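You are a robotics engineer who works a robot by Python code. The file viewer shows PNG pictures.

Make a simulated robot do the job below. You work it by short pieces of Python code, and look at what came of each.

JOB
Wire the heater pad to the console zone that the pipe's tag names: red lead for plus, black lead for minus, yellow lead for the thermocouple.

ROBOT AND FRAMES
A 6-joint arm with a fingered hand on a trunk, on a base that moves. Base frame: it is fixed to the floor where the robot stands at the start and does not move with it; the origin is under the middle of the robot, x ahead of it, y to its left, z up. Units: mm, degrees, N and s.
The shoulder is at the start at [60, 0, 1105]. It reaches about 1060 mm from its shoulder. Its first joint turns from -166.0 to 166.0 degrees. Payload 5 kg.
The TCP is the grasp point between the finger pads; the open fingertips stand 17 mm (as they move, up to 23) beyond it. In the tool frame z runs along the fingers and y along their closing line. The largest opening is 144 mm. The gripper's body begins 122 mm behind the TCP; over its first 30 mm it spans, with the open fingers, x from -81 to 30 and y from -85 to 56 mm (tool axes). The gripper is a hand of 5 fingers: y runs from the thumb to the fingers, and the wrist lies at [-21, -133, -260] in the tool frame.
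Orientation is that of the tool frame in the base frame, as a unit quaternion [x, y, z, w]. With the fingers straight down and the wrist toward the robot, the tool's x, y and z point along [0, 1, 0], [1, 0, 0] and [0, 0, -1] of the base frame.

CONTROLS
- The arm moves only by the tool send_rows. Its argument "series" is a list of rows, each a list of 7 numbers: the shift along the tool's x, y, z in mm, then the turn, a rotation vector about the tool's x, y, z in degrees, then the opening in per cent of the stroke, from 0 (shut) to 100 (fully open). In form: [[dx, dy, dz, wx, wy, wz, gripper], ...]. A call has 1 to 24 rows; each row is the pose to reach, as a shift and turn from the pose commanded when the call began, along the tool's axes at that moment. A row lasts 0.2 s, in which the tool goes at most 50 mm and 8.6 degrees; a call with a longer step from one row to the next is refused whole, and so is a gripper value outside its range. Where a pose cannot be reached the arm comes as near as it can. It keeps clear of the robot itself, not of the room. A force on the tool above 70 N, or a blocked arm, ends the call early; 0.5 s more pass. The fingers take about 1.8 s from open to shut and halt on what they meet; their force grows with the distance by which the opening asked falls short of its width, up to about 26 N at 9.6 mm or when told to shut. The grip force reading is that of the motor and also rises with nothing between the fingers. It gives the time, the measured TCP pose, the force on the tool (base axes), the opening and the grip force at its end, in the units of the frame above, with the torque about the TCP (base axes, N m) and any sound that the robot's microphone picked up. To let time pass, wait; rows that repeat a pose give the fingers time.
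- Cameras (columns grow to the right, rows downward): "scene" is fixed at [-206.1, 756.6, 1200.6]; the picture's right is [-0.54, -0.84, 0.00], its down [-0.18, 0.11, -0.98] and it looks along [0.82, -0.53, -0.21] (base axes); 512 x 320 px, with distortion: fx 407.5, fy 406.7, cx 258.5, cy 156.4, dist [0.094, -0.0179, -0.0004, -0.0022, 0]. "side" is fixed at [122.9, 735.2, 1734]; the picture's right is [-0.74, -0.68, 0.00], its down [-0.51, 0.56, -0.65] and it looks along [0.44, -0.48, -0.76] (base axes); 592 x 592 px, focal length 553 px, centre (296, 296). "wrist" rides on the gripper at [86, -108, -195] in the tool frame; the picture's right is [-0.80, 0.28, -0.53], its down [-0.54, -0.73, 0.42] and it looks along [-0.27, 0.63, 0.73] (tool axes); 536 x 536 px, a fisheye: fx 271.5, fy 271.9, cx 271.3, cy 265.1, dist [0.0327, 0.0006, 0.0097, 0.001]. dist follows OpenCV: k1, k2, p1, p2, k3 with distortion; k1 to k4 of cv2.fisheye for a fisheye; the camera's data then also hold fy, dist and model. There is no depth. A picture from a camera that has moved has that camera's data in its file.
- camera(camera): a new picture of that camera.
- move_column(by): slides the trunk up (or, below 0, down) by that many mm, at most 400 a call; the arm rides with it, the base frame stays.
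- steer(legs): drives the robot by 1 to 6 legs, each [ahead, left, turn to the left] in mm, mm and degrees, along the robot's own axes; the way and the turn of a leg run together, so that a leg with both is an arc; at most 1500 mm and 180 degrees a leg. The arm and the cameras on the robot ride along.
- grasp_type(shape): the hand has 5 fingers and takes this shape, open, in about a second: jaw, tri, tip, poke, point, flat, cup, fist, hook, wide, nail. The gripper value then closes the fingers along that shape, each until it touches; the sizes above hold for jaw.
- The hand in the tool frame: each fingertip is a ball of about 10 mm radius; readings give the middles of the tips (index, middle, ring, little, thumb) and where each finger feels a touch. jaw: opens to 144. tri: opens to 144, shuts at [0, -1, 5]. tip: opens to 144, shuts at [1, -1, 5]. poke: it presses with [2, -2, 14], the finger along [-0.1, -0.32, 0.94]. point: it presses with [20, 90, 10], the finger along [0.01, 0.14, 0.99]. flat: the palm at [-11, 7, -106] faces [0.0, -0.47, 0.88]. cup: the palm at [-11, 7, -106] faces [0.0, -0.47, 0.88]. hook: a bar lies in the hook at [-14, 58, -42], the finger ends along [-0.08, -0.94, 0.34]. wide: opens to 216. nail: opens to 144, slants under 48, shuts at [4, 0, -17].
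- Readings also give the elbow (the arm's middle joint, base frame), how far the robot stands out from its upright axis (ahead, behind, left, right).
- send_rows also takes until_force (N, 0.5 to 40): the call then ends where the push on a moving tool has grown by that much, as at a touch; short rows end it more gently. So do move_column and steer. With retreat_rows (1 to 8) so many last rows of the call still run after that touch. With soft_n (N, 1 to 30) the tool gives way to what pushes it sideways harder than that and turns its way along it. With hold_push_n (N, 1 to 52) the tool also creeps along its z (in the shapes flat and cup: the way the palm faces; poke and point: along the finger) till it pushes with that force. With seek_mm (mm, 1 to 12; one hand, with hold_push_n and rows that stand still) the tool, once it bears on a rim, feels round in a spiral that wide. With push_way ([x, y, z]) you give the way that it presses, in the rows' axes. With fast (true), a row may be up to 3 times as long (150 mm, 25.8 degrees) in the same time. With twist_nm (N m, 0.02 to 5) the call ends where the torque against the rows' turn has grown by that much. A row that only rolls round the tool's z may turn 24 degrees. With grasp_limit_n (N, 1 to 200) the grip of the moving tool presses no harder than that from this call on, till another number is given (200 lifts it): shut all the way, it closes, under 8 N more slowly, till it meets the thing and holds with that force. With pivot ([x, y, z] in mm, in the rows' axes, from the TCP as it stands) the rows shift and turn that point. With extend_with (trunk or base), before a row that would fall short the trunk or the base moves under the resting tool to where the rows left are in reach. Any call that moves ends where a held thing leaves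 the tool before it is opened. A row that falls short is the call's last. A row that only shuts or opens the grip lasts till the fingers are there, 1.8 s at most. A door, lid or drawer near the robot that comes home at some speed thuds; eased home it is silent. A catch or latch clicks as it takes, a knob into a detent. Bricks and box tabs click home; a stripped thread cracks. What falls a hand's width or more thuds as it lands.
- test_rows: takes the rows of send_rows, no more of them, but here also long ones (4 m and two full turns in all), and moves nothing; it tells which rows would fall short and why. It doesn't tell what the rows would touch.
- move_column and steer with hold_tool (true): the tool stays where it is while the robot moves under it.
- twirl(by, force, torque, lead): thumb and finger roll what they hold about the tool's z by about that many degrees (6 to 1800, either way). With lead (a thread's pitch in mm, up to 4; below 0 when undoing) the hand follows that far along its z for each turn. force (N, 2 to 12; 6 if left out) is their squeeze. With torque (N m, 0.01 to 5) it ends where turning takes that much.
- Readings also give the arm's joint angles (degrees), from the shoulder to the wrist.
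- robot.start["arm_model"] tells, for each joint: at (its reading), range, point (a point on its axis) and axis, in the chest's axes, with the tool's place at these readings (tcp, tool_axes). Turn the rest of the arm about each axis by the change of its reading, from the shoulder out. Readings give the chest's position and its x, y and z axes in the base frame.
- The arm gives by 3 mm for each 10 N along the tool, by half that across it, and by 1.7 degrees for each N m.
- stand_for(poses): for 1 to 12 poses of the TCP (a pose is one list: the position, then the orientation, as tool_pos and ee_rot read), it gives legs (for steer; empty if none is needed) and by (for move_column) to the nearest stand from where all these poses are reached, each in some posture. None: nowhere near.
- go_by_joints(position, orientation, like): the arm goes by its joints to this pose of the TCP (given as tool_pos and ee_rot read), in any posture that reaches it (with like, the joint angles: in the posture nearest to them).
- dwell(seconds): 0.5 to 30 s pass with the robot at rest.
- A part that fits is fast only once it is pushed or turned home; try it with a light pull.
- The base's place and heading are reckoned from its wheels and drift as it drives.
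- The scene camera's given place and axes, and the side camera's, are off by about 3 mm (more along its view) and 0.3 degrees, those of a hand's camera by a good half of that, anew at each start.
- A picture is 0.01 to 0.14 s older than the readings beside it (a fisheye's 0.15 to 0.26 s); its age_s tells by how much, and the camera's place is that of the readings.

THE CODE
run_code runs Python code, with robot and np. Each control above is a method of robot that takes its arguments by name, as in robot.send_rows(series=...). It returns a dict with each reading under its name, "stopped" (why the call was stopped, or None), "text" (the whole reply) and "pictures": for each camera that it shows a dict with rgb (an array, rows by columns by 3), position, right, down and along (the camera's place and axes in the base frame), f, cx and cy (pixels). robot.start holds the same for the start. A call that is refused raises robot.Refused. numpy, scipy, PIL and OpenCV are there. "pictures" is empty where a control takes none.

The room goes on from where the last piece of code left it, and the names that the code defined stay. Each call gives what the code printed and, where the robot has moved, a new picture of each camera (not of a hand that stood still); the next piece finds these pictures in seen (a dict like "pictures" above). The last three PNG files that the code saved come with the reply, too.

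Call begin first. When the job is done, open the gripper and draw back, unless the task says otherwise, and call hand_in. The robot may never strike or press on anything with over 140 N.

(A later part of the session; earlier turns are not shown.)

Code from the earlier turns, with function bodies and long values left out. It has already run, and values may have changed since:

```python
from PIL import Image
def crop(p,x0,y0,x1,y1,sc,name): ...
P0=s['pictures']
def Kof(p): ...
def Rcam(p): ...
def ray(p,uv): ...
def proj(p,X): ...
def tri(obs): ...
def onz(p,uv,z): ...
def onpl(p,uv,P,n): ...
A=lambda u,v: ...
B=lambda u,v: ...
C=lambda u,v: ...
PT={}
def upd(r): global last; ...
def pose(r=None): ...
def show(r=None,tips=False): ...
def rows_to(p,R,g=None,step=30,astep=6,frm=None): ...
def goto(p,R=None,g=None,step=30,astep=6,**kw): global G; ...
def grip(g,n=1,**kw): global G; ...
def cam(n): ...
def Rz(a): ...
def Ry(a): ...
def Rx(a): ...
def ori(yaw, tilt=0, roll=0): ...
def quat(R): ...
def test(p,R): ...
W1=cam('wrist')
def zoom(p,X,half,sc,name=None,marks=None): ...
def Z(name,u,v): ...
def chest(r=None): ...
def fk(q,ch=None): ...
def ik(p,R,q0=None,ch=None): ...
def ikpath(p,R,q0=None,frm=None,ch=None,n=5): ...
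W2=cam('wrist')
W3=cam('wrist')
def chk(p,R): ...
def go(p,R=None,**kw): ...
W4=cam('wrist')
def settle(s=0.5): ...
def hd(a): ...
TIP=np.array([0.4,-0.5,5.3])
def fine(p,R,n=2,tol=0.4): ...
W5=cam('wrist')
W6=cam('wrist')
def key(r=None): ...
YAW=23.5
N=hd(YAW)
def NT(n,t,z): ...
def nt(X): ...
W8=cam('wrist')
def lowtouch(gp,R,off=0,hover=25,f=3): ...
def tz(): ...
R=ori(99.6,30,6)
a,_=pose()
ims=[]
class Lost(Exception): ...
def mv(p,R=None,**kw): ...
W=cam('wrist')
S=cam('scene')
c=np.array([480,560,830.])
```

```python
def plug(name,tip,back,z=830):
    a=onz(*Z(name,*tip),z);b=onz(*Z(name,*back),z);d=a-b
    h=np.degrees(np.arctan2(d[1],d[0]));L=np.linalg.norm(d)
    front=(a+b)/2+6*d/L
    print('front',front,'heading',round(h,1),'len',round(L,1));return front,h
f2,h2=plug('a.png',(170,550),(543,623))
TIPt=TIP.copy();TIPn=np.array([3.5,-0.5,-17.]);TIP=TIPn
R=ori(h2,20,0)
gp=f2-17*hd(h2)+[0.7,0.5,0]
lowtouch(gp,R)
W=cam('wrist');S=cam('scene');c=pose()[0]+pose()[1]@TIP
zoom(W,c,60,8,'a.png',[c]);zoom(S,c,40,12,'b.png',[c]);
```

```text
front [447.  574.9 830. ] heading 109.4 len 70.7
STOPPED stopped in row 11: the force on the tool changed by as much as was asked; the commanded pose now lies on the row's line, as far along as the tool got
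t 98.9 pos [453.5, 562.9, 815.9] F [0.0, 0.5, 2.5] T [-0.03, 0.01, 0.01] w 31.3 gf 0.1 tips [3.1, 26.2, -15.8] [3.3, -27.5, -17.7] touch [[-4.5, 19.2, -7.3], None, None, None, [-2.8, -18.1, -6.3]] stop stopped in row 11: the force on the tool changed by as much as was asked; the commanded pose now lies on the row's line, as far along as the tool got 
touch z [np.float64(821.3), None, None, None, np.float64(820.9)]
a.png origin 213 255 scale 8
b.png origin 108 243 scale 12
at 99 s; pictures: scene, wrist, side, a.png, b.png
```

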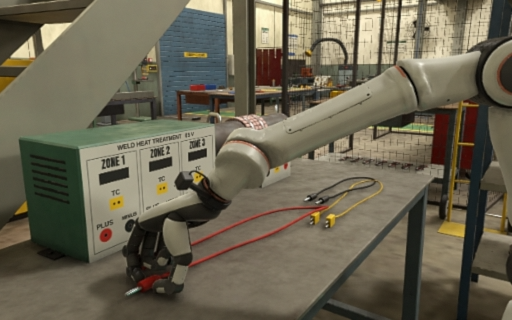

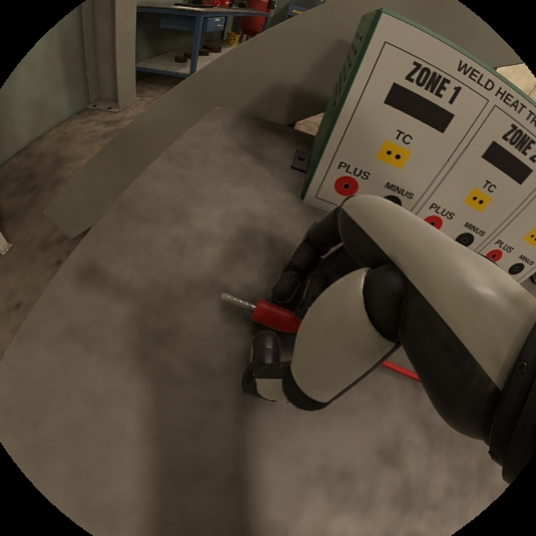

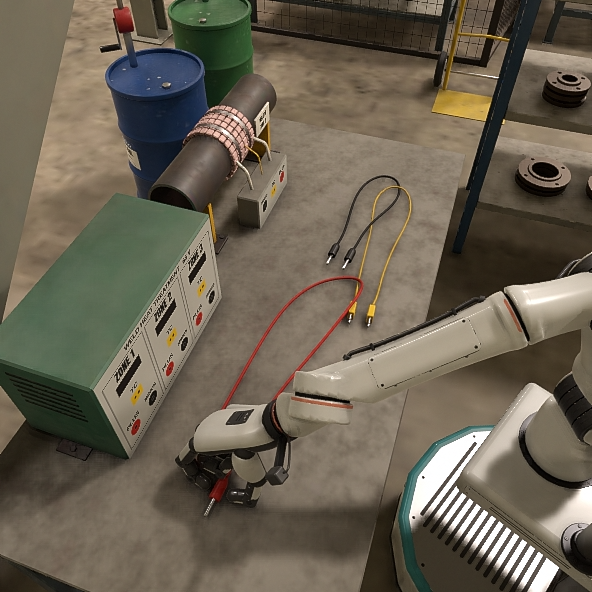

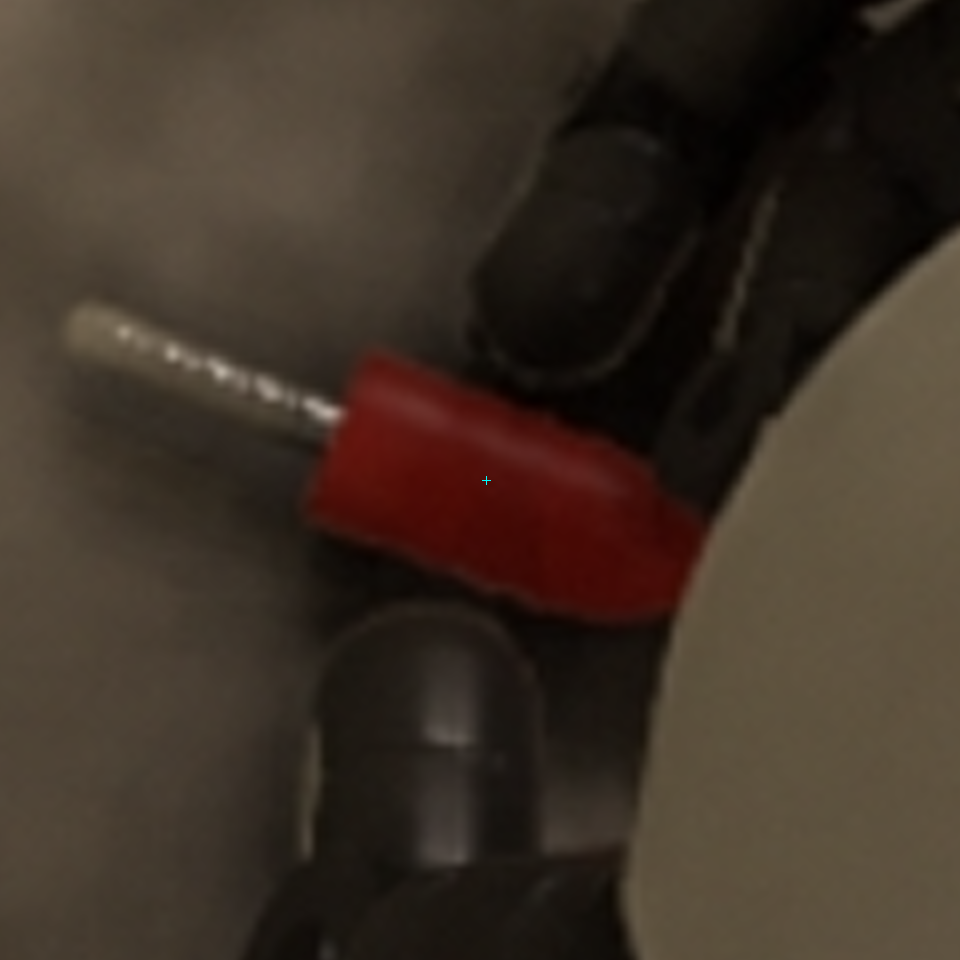

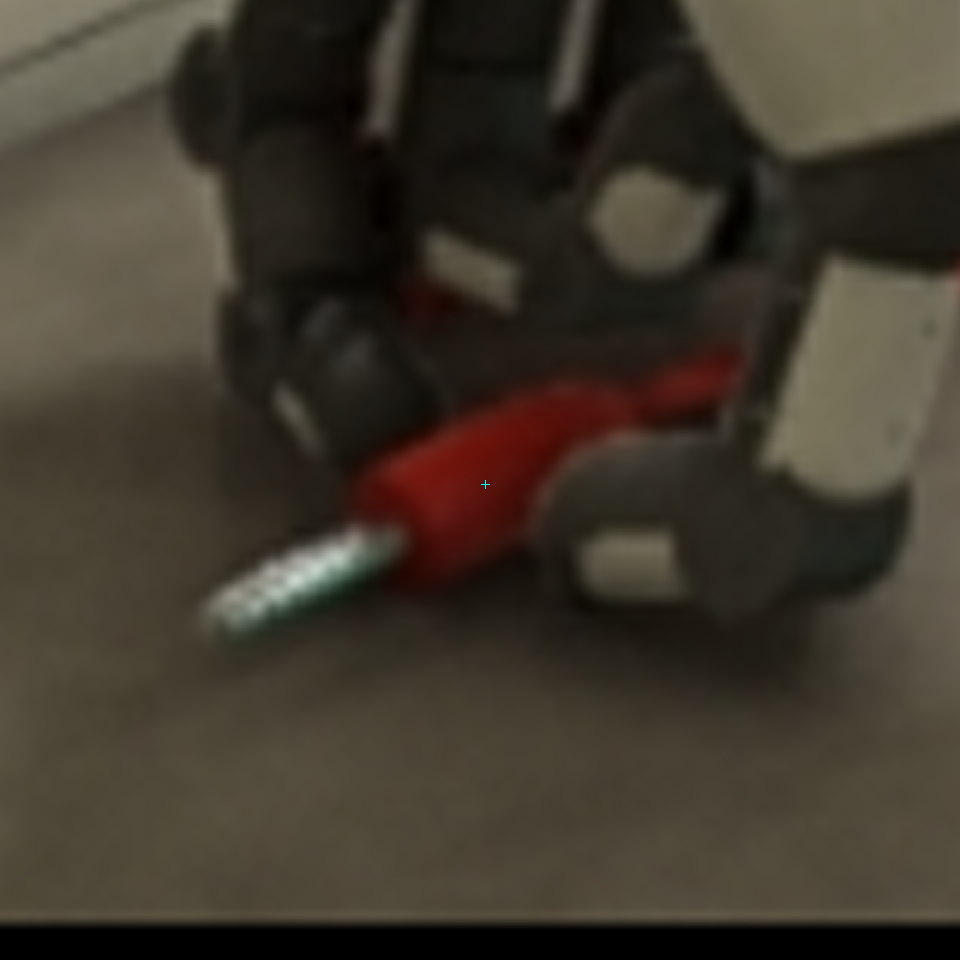

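```python
grip(0,3,grasp_limit_n=10);key();tz()
a,_=pose();mv(a+[0,0,15],R,step=3);key();tz()
settle(3);key()
W=cam('wrist');S=cam('scene');c=pose()[0]+pose()[1]@TIP
zoom(W,c,60,8,'a.png',[c]);zoom(S,c,40,12,'b.png',[c]);
```

```text
t 100.0 pos [452.7, 563.1, 815.1] F [0.0, 0.1, -0.2] T [-0.03, 0.0, 0.02] w 15.0 gf 8.2 tips [3.7, 15.4, -16.6] [3.4, -20.6, -18.1] touch [[3.3, 7.1, -15.7], None, None, None, [0.7, -12.0, -12.7]] stop None 
touch world [array([460.1, 563.4, 831. ]), array([442.6, 555.7, 827.3])]
t 101.6 pos [453.3, 562.8, 828.6] F [-0.1, -0.9, -0.5] T [-0.01, -0.02, 0.03] w 14.1 gf 4.2 tips [4.7, 14.0, -15.5] [3.4, -20.5, -17.7] touch [[4.1, 6.8, -16.0], None, None, None, [3.0, -10.6, -16.8]] stop None 
touch world [array([460.2, 563.4, 845. ]), array([444.3, 556.4, 845.4])]
t 104.6 pos [453.3, 562.8, 828.4] F [0.2, -0.6, -1.3] T [0.02, -0.02, 0.01] w 14.1 gf 4.0 tips [4.7, 14.0, -15.5] [3.4, -20.5, -17.7] touch [[3.6, 6.6, -15.3], None, None, None, [2.6, -10.9, -17.0]] stop None 
a.png origin 213 255 scale 8
b.png origin 108 236 scale 12
at 105 s; pictures: scene, wrist, side, a.png, b.png
```

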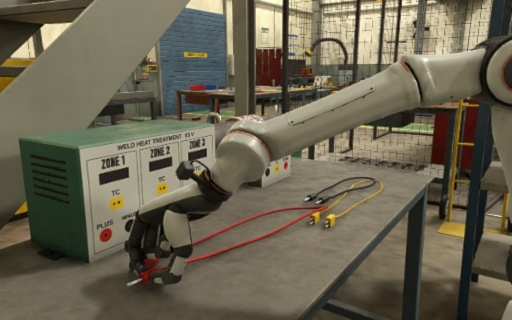

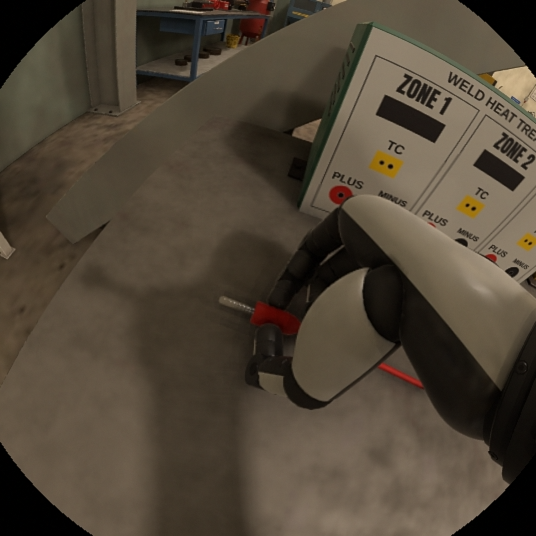

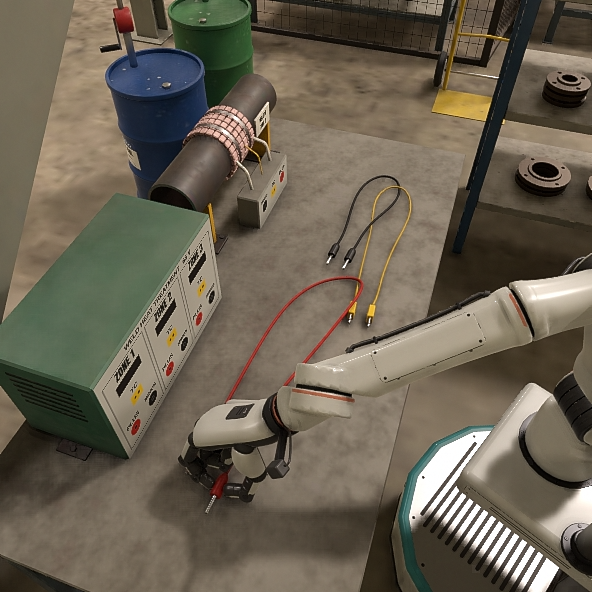

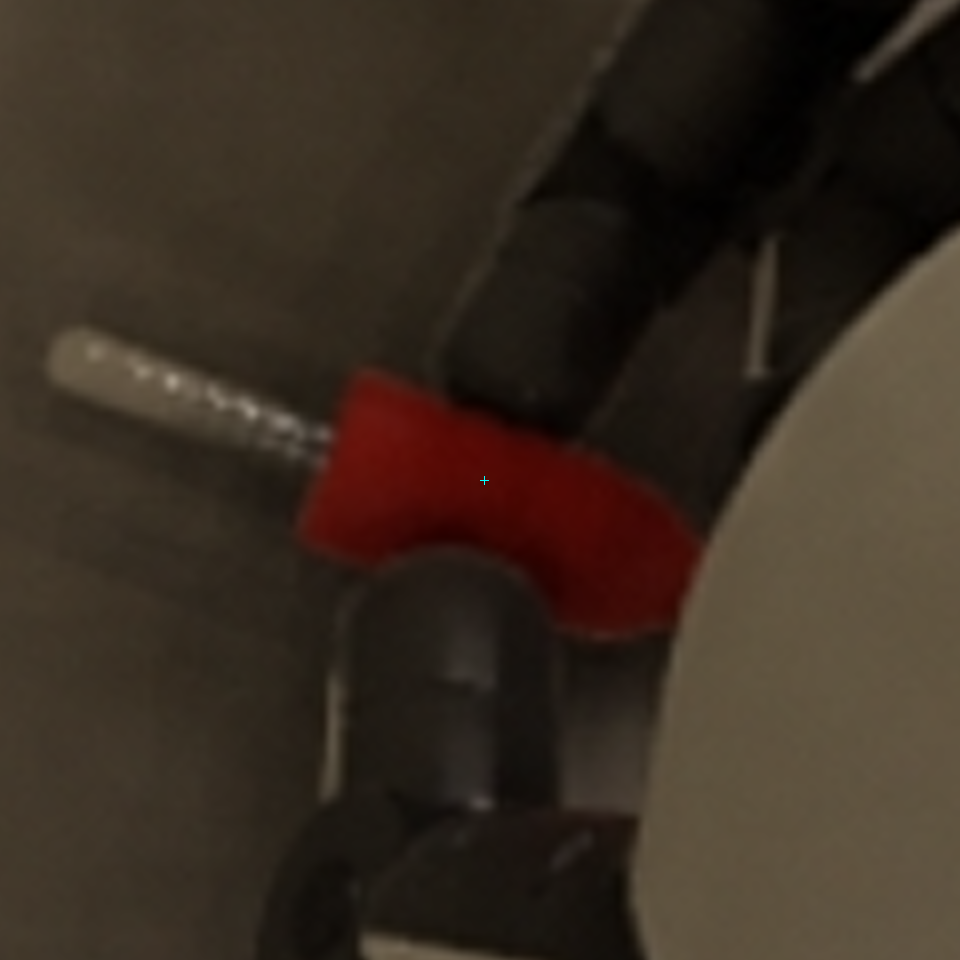

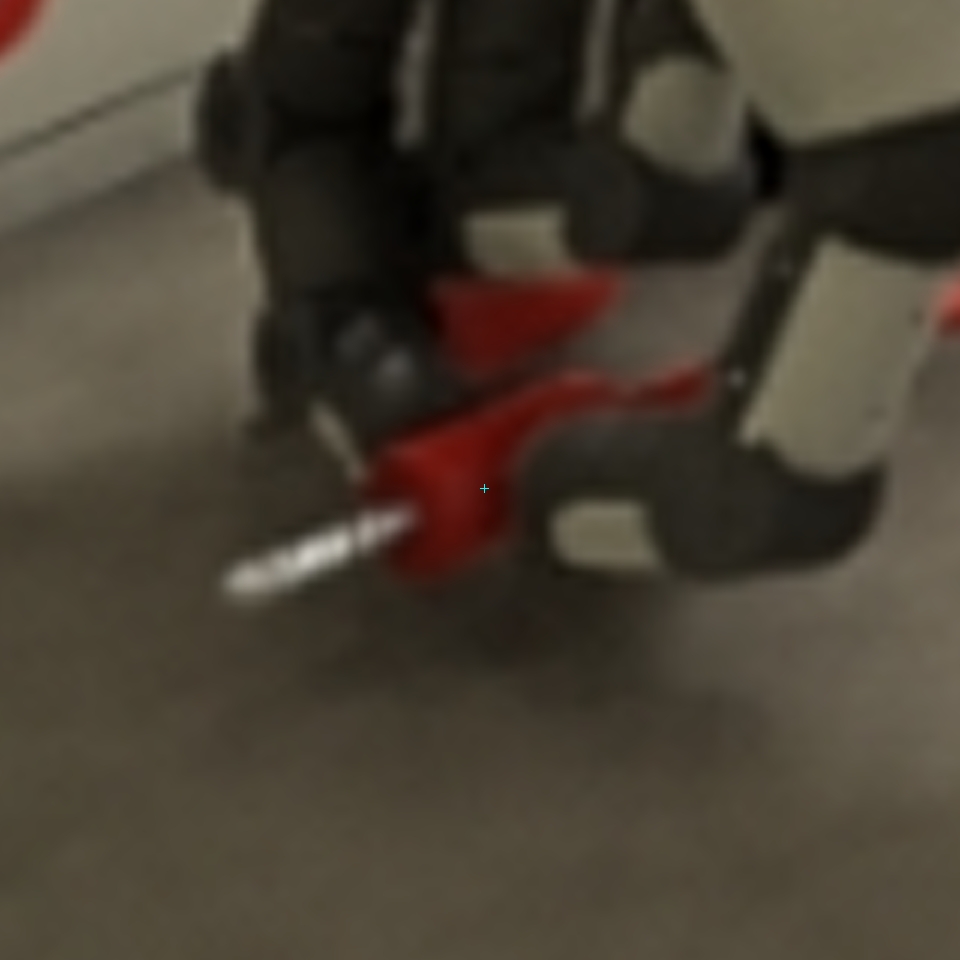

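```python
def tipw(): a,b=pose();return a+b@TIP
def mvt(c,R,**kw): return mv(np.array(c,float)-R@TIP,R,**kw)
c0=tipw();ims=[]
try:
  for y,d in [(109,[0,0,15]),(85,[5,-10,15]),(60,[15,-30,15])]:
    mvt(c0+d,ori(y,20,0),step=6,astep=2);settle(1);key()
    W=cam('wrist');ims.append(zoom(W,tipw(),55,5))
except Lost: pass
Image.fromarray(np.hstack(ims)).save('a.png')
```

```text
t 106.4 pos [453.0, 562.6, 844.9] F [0.3, -0.5, -0.9] T [0.02, -0.02, -0.05] w 14.1 gf 4.3 tips [4.7, 14.0, -15.5] [2.7, -21.5, -18.5] touch [[4.1, 6.7, -16.2], None, None, None, [2.6, -10.4, -16.3]] stop None 
t 110.1 pos [460.2, 551.7, 842.2] F [0.2, 0.1, -0.2] T [0.01, 0.01, 0.03] w 13.7 gf 4.5 tips [4.1, 16.0, -15.9] [4.0, -19.9, -18.6] touch [[3.3, 8.4, -16.2], None, None, None, [3.4, -12.2, -16.9]] stop None 
t 114.0 pos [470.2, 533.2, 843.8] F [-0.3, -0.4, -1.0] T [-0.01, 0.02, -0.01] w 13.7 gf 3.4 tips [4.1, 16.0, -15.9] [4.0, -19.9, -18.6] touch [[4.4, 8.4, -16.3], None, None, None, [3.6, -11.6, -16.6]] stop None
at 114 s; pictures: scene, wrist, side, a.png
```

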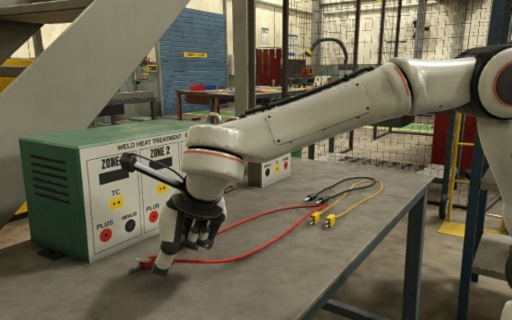

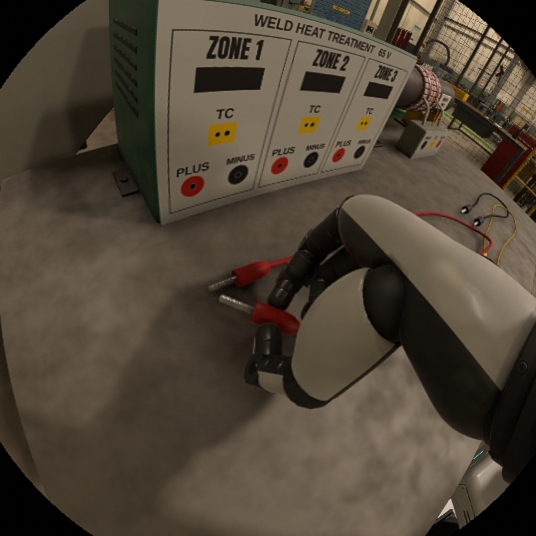

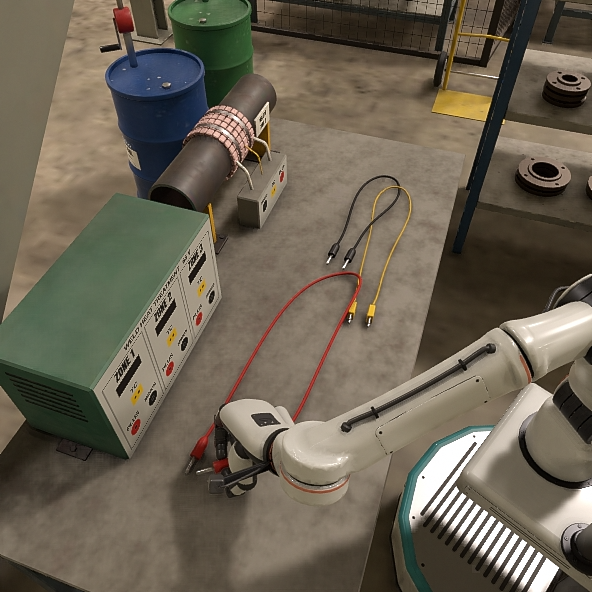

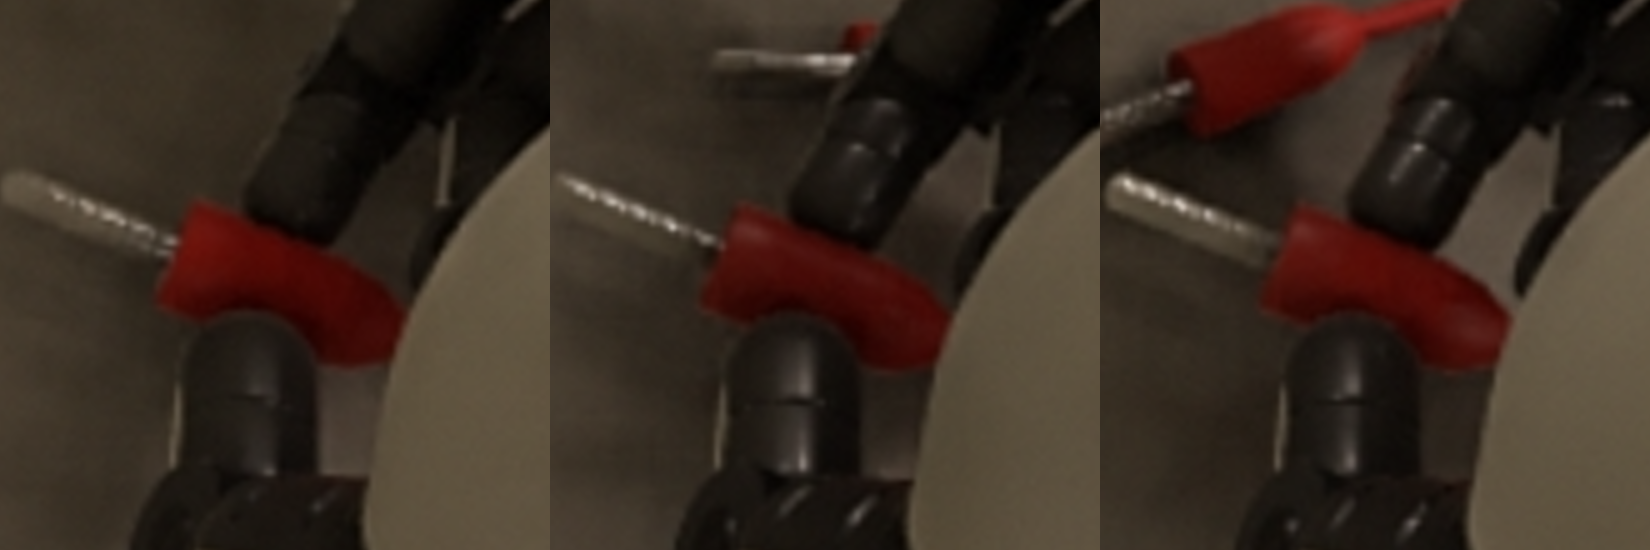

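```python
mvt([425,535,850],ori(108,20,0),step=6,astep=2.5)
goto(np.array([425,535,828.])-ori(108,20)@TIP,ori(108,20),step=1.5,until_force=2);key()
grip(22,2);key()
a,b=pose();mv(a+[0,0,50],b,step=8)
mvt([520,470,905],ori(108,25));settle()
W=cam('wrist');zoom(W,np.array([520,540,830.]),70,7,'a.png');
```

```text
STOPPED stopped in row 15: the force on the tool changed by as much as was asked; the commanded pose now lies on the row's line, as far along as the tool got
t 121.8 pos [423.5, 539.5, 814.2] F [0.4, -0.2, 0.4] T [-0.05, 0.0, 0.03] w 12.7 gf 4.8 tips [3.9, 14.9, -16.1] [3.8, -19.5, -18.5] touch [[4.4, 7.1, -15.1], None, None, None, [3.0, -11.2, -15.9]] stop stopped in row 15: the force on the tool changed by as much as was asked; the commanded pose now lies on the row's line, as far along as the tool got 
t 123.7 pos [423.6, 539.5, 814.3] F [1.7, -0.2, 0.5] T [0.0, 0.0, 0.02] w 33.9 gf 0.0 tips [2.8, 27.7, -15.7] [2.8, -27.5, -17.2] touch [[-3.7, 21.2, -6.8], None, None, None, None] stop None 
a.png origin 142 240 scale 7
at 128 s; pictures: scene, wrist, side, a.png
```

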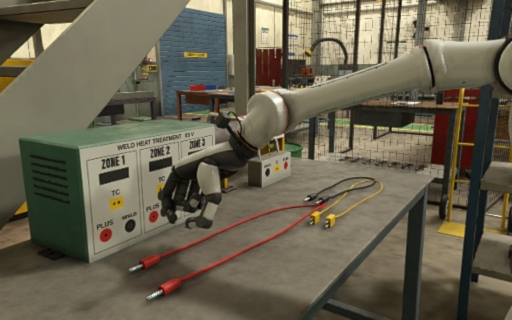

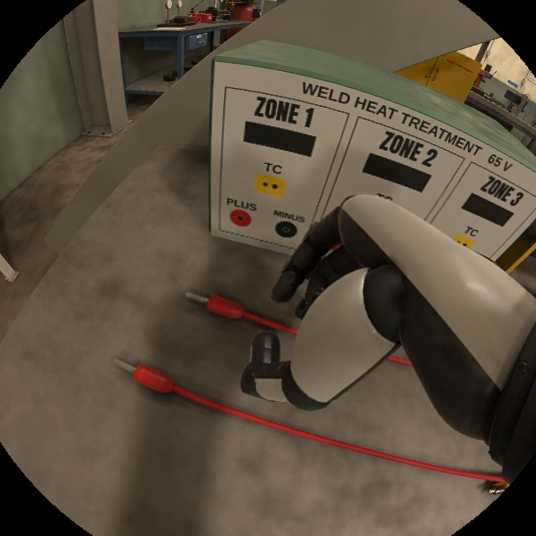

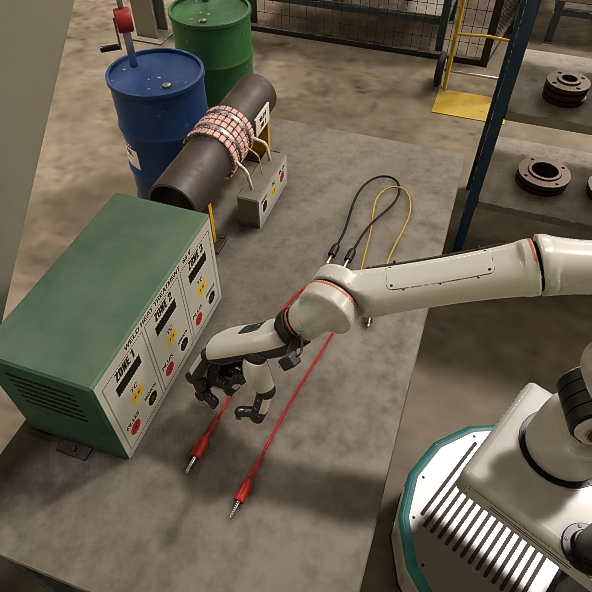

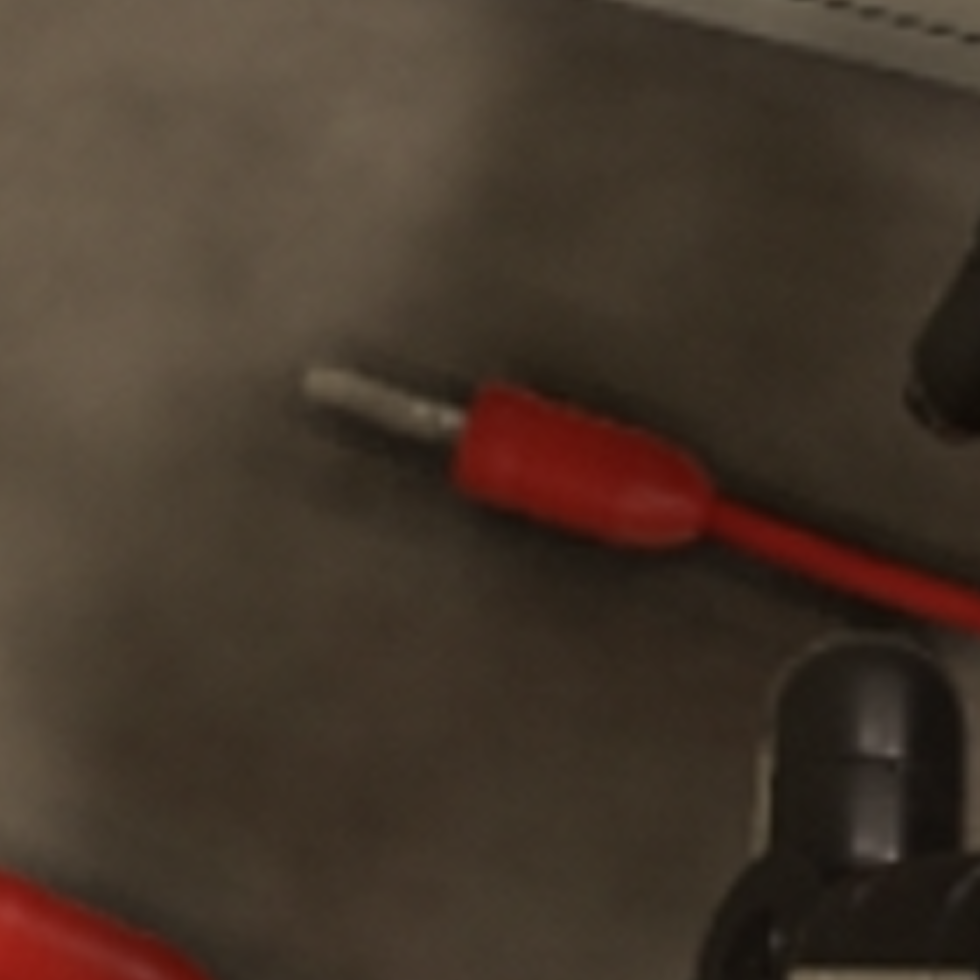

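```python
f1,h1=plug('a.png',(303,377),(712,508))
R=ori(h1,25,0)
gp=f1-20*hd(h1)+[0.7,0.5,0]
lowtouch(gp,R)
grip(0,3,grasp_limit_n=10);key();tz()
a,_=pose();mv(a+[0,0,20],R,step=3);key();tz()
settle(2);key()
W=cam('wrist');S=cam('scene');c=tipw()
zoom(W,c,65,8,'a.png',[c]);zoom(S,c,40,12,'b.png',[c]);
```

```text
front [526.5 550.7 830. ] heading 111.0 len 71.4
STOPPED stopped in row 8: the force on the tool changed by as much as was asked; the commanded pose now lies on the row's line, as far along as the tool got
t 133.2 pos [533.8, 537.0, 814.5] F [-0.4, 0.2, 1.7] T [-0.02, 0.03, -0.02] w 32.6 gf 0.1 tips [3.3, 27.2, -16.7] [2.8, -27.5, -17.2] touch [[-2.7, 20.3, -6.7], None, None, None, [-2.3, -24.7, -7.3]] stop stopped in row 8: the force on the tool changed by as much as was asked; the commanded pose now lies on the row's line, as far along as the tool got 
touch z [np.float64(819.5), None, None, None, np.float64(820.1)]
t 134.5 pos [533.8, 537.0, 814.1] F [0.3, -0.4, -0.9] T [0.01, 0.02, 0.03] w 15.0 gf 5.5 tips [4.1, 15.5, -15.8] [3.4, -20.2, -18.2] touch [[4.0, 8.3, -15.7], None, None, None, [1.9, -12.0, -16.9]] stop None 
touch world [array([542.6, 537.2, 830. ]), array([524.5, 527.6, 830.2])]
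t 136.4 pos [534.4, 536.9, 834.4] F [0.3, -0.5, -0.2] T [0.01, 0.03, -0.01] w 12.0 gf 4.4 tips [3.9, 15.1, -15.8] [3.4, -20.2, -18.2] touch [[3.0, 7.2, -15.0], None, None, None, [3.6, -10.7, -17.7]] stop None 
touch world [array([542.4, 536.1, 849.3]), array([525.9, 529.1, 851.9])]
t 138.4 pos [534.4, 536.8, 834.5] F [-1.4, 1.0, -1.0] T [0.01, 0.03, -0.03] w 12.0 gf 4.6 tips [3.9, 15.1, -15.8] [3.4, -20.2, -18.2] touch [[3.9, 7.8, -15.1], None, None, None, [2.9, -10.2, -16.1]] stop None 
a.png origin 210 248 scale 8
b.png origin 108 212 scale 12
at 138 s; pictures: scene, wrist, side, a.png, b.png
```

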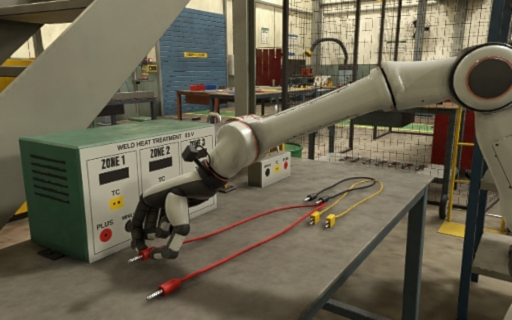

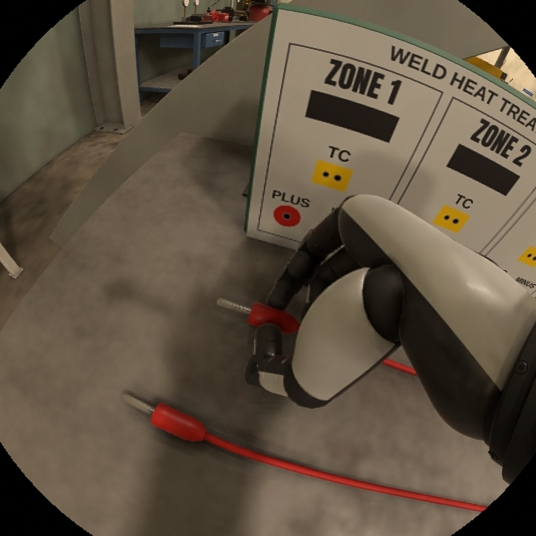

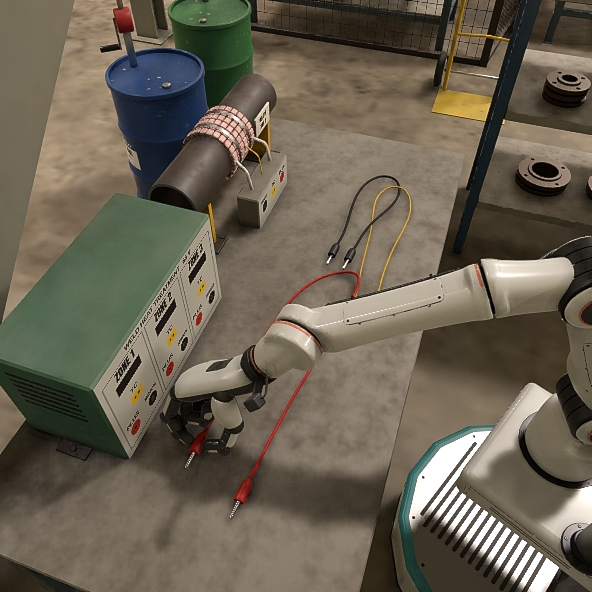

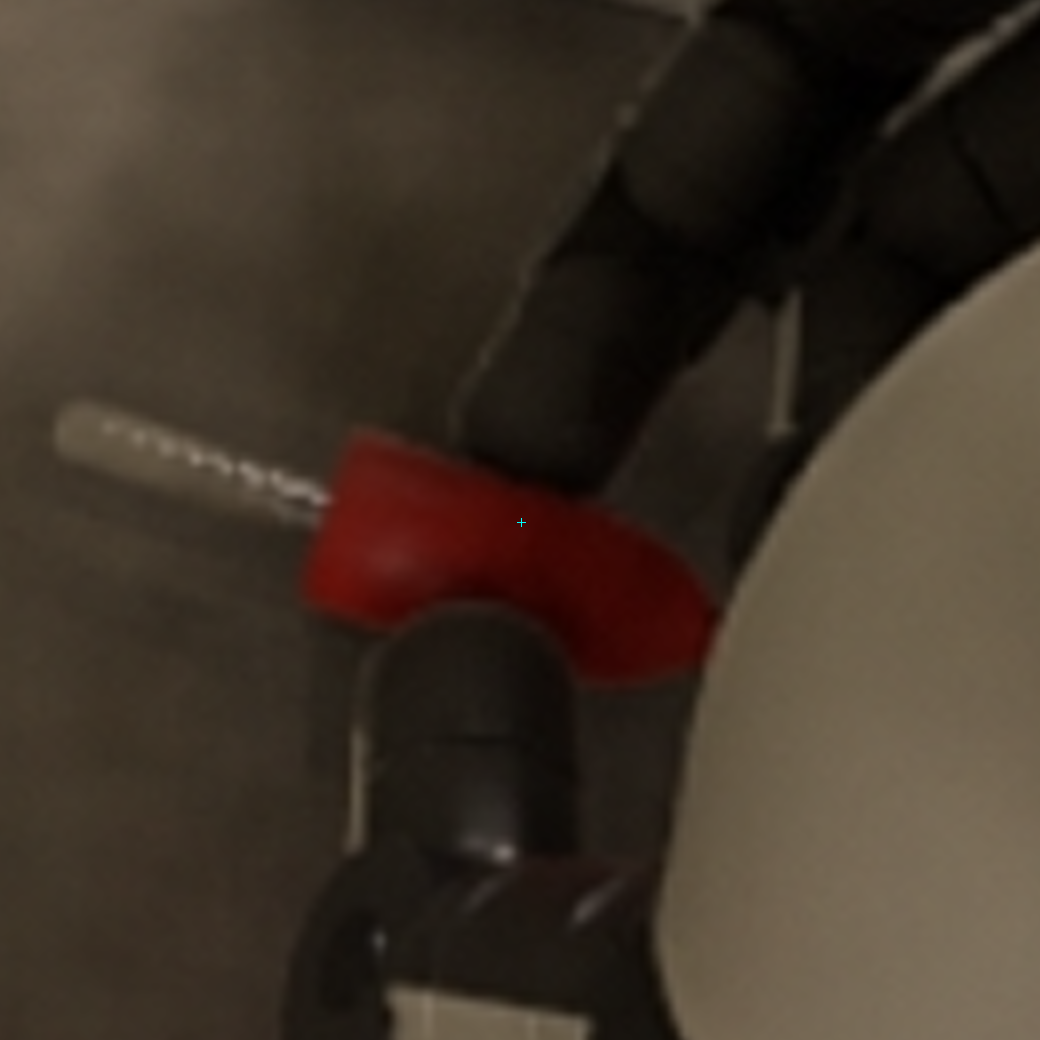

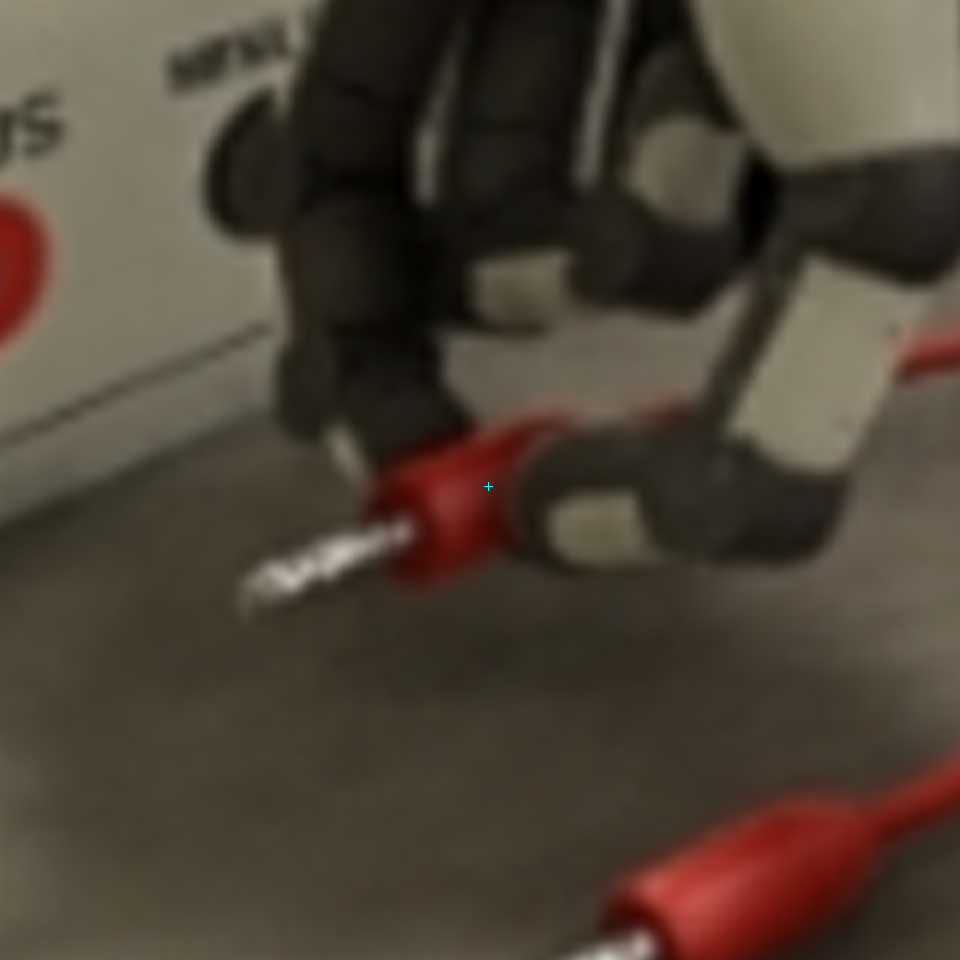

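```python
Wg1=W
mvt(NT(700,-220,880),ori(90,25),step=12,astep=3);key()
mvt(NT(710,-100,900),ori(55,25),step=12,astep=3);key()
```

```text
t 140.2 pos [552.0, 485.4, 863.8] F [0.2, 1.0, -0.7] T [0.01, 0.0, 0.01] w 11.6 gf 4.3 tips [5.1, 15.2, -15.0] [2.9, -20.3, -17.1] touch [[3.6, 7.5, -15.3], None, None, None, [2.9, -11.5, -15.3]] stop None 
t 143.1 pos [617.1, 376.3, 881.6] F [-0.4, 0.2, -0.2] T [0.01, 0.0, 0.01] w 12.2 gf 5.1 tips [4.5, 15.1, -15.6] [4.0, -19.7, -17.8] touch [[4.4, 7.5, -15.2], None, None, None, [3.1, -11.0, -16.5]] stop None
at 143 s; pictures: scene, wrist, side
```

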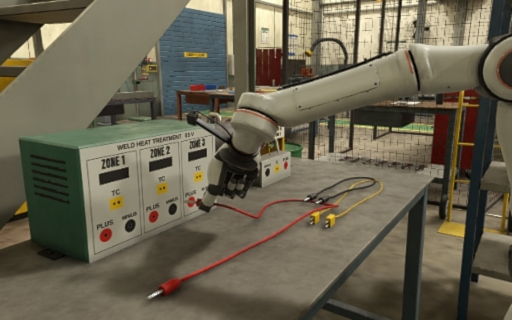

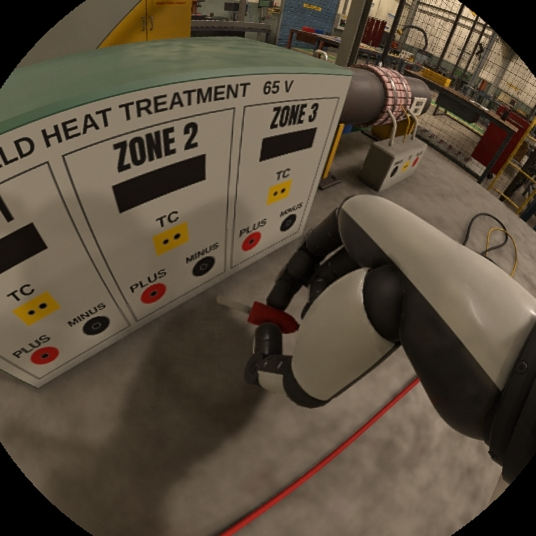

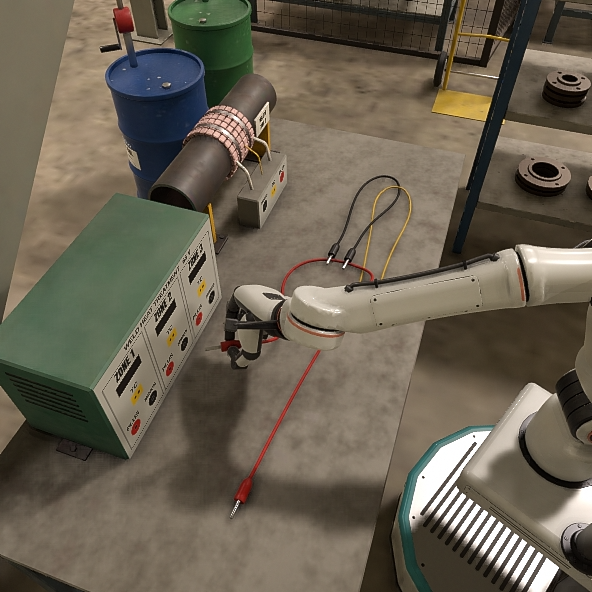

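```python
WV=[W0 for W0 in (P0['wrist'],W1,W2,W3,W4,W5,W6,W8,Wg1,seen['wrist'])]
mvt(NT(720,-20,970),ori(55,25),step=12,astep=3);key()
mvt(NT(740,130,990),ori(45,25),step=12,astep=3);key()
```

```text
t 145.3 pos [653.8, 310.2, 952.8] F [-0.4, 0.2, 0.5] T [-0.03, 0.0, 0.01] w 12.2 gf 4.3 tips [4.5, 15.1, -15.6] [4.0, -19.7, -17.8] touch [[4.1, 8.0, -15.1], None, None, None, [3.4, -11.0, -15.9]] stop None 
t 148.7 pos [732.9, 177.9, 973.7] F [-0.1, 0.6, -0.1] T [0.01, 0.01, 0.0] w 12.2 gf 4.5 tips [4.5, 15.1, -15.6] [3.1, -19.9, -17.4] touch [[4.1, 6.9, -15.4], None, None, None, [3.2, -10.8, -16.6]] stop None
at 149 s; pictures: scene, wrist, side
```

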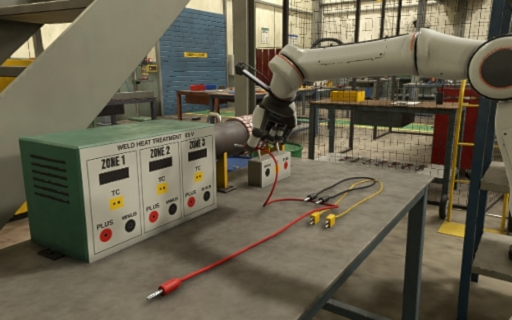

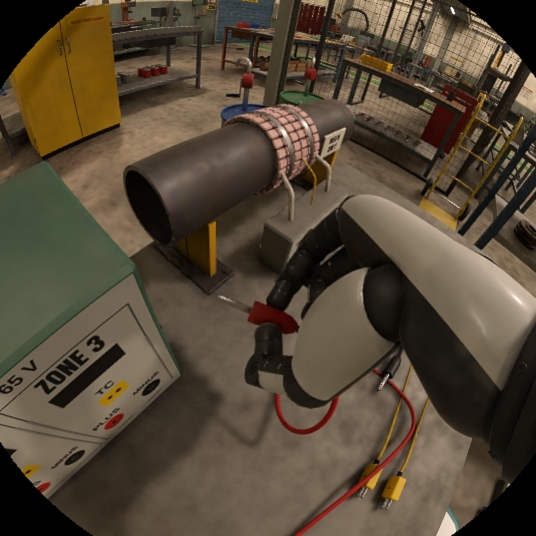

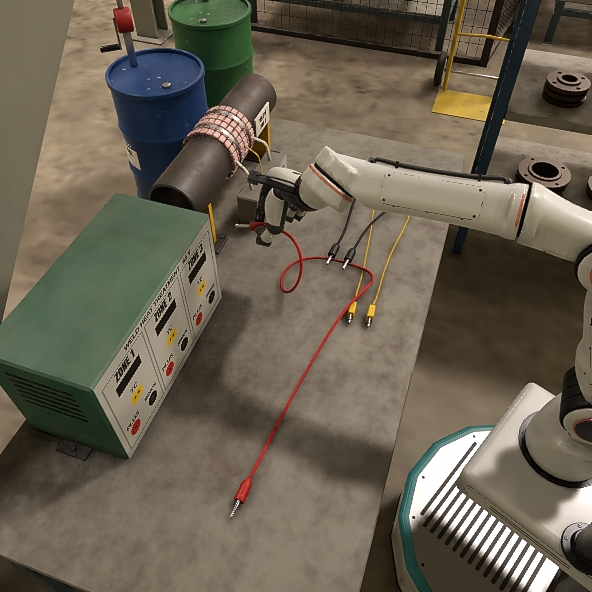

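```python
WV.append(seen['wrist'])
mvt(NT(745,300,950),ori(30,25),step=12,astep=3);key();WV.append(cam('wrist'))
mvt(NT(730,442,880),ori(YAW,25),step=12,astep=3);settle();key()
W=cam('wrist');WV.append(W);S=cam('scene');D=cam('side');c=tipw()+40*N
zoom(W,c,80,7,'a.png',[PT['bp']]);zoom(S,c,40,12,'b.png',[PT['bp']]);zoom(D,c,40,12,'c.png',[PT['bp']]);
```

```text
t 152.3 pos [808.3, 23.0, 931.5] F [-0.2, -0.2, -0.4] T [-0.02, -0.02, -0.04] w 11.9 gf 4.6 tips [4.5, 15.1, -15.6] [2.9, -20.1, -17.3] touch [[4.9, 6.2, -14.8], None, None, None, [3.4, -11.2, -15.8]] stop None 
t 157.2 pos [849.0, -111.8, 864.0] F [0.5, -0.5, 0.1] T [0.01, 0.02, 0.0] w 11.9 gf 4.3 tips [4.5, 15.1, -15.6] [2.9, -20.1, -17.3] touch [[5.0, 7.2, -15.3], None, None, None, [2.2, -10.8, -15.0]] stop None 
a.png origin 147 222 scale 7
b.png origin 255 124 scale 12
c.png origin 257 136 scale 12
at 158 s; pictures: scene, wrist, side, a.png, b.png, c.png
```

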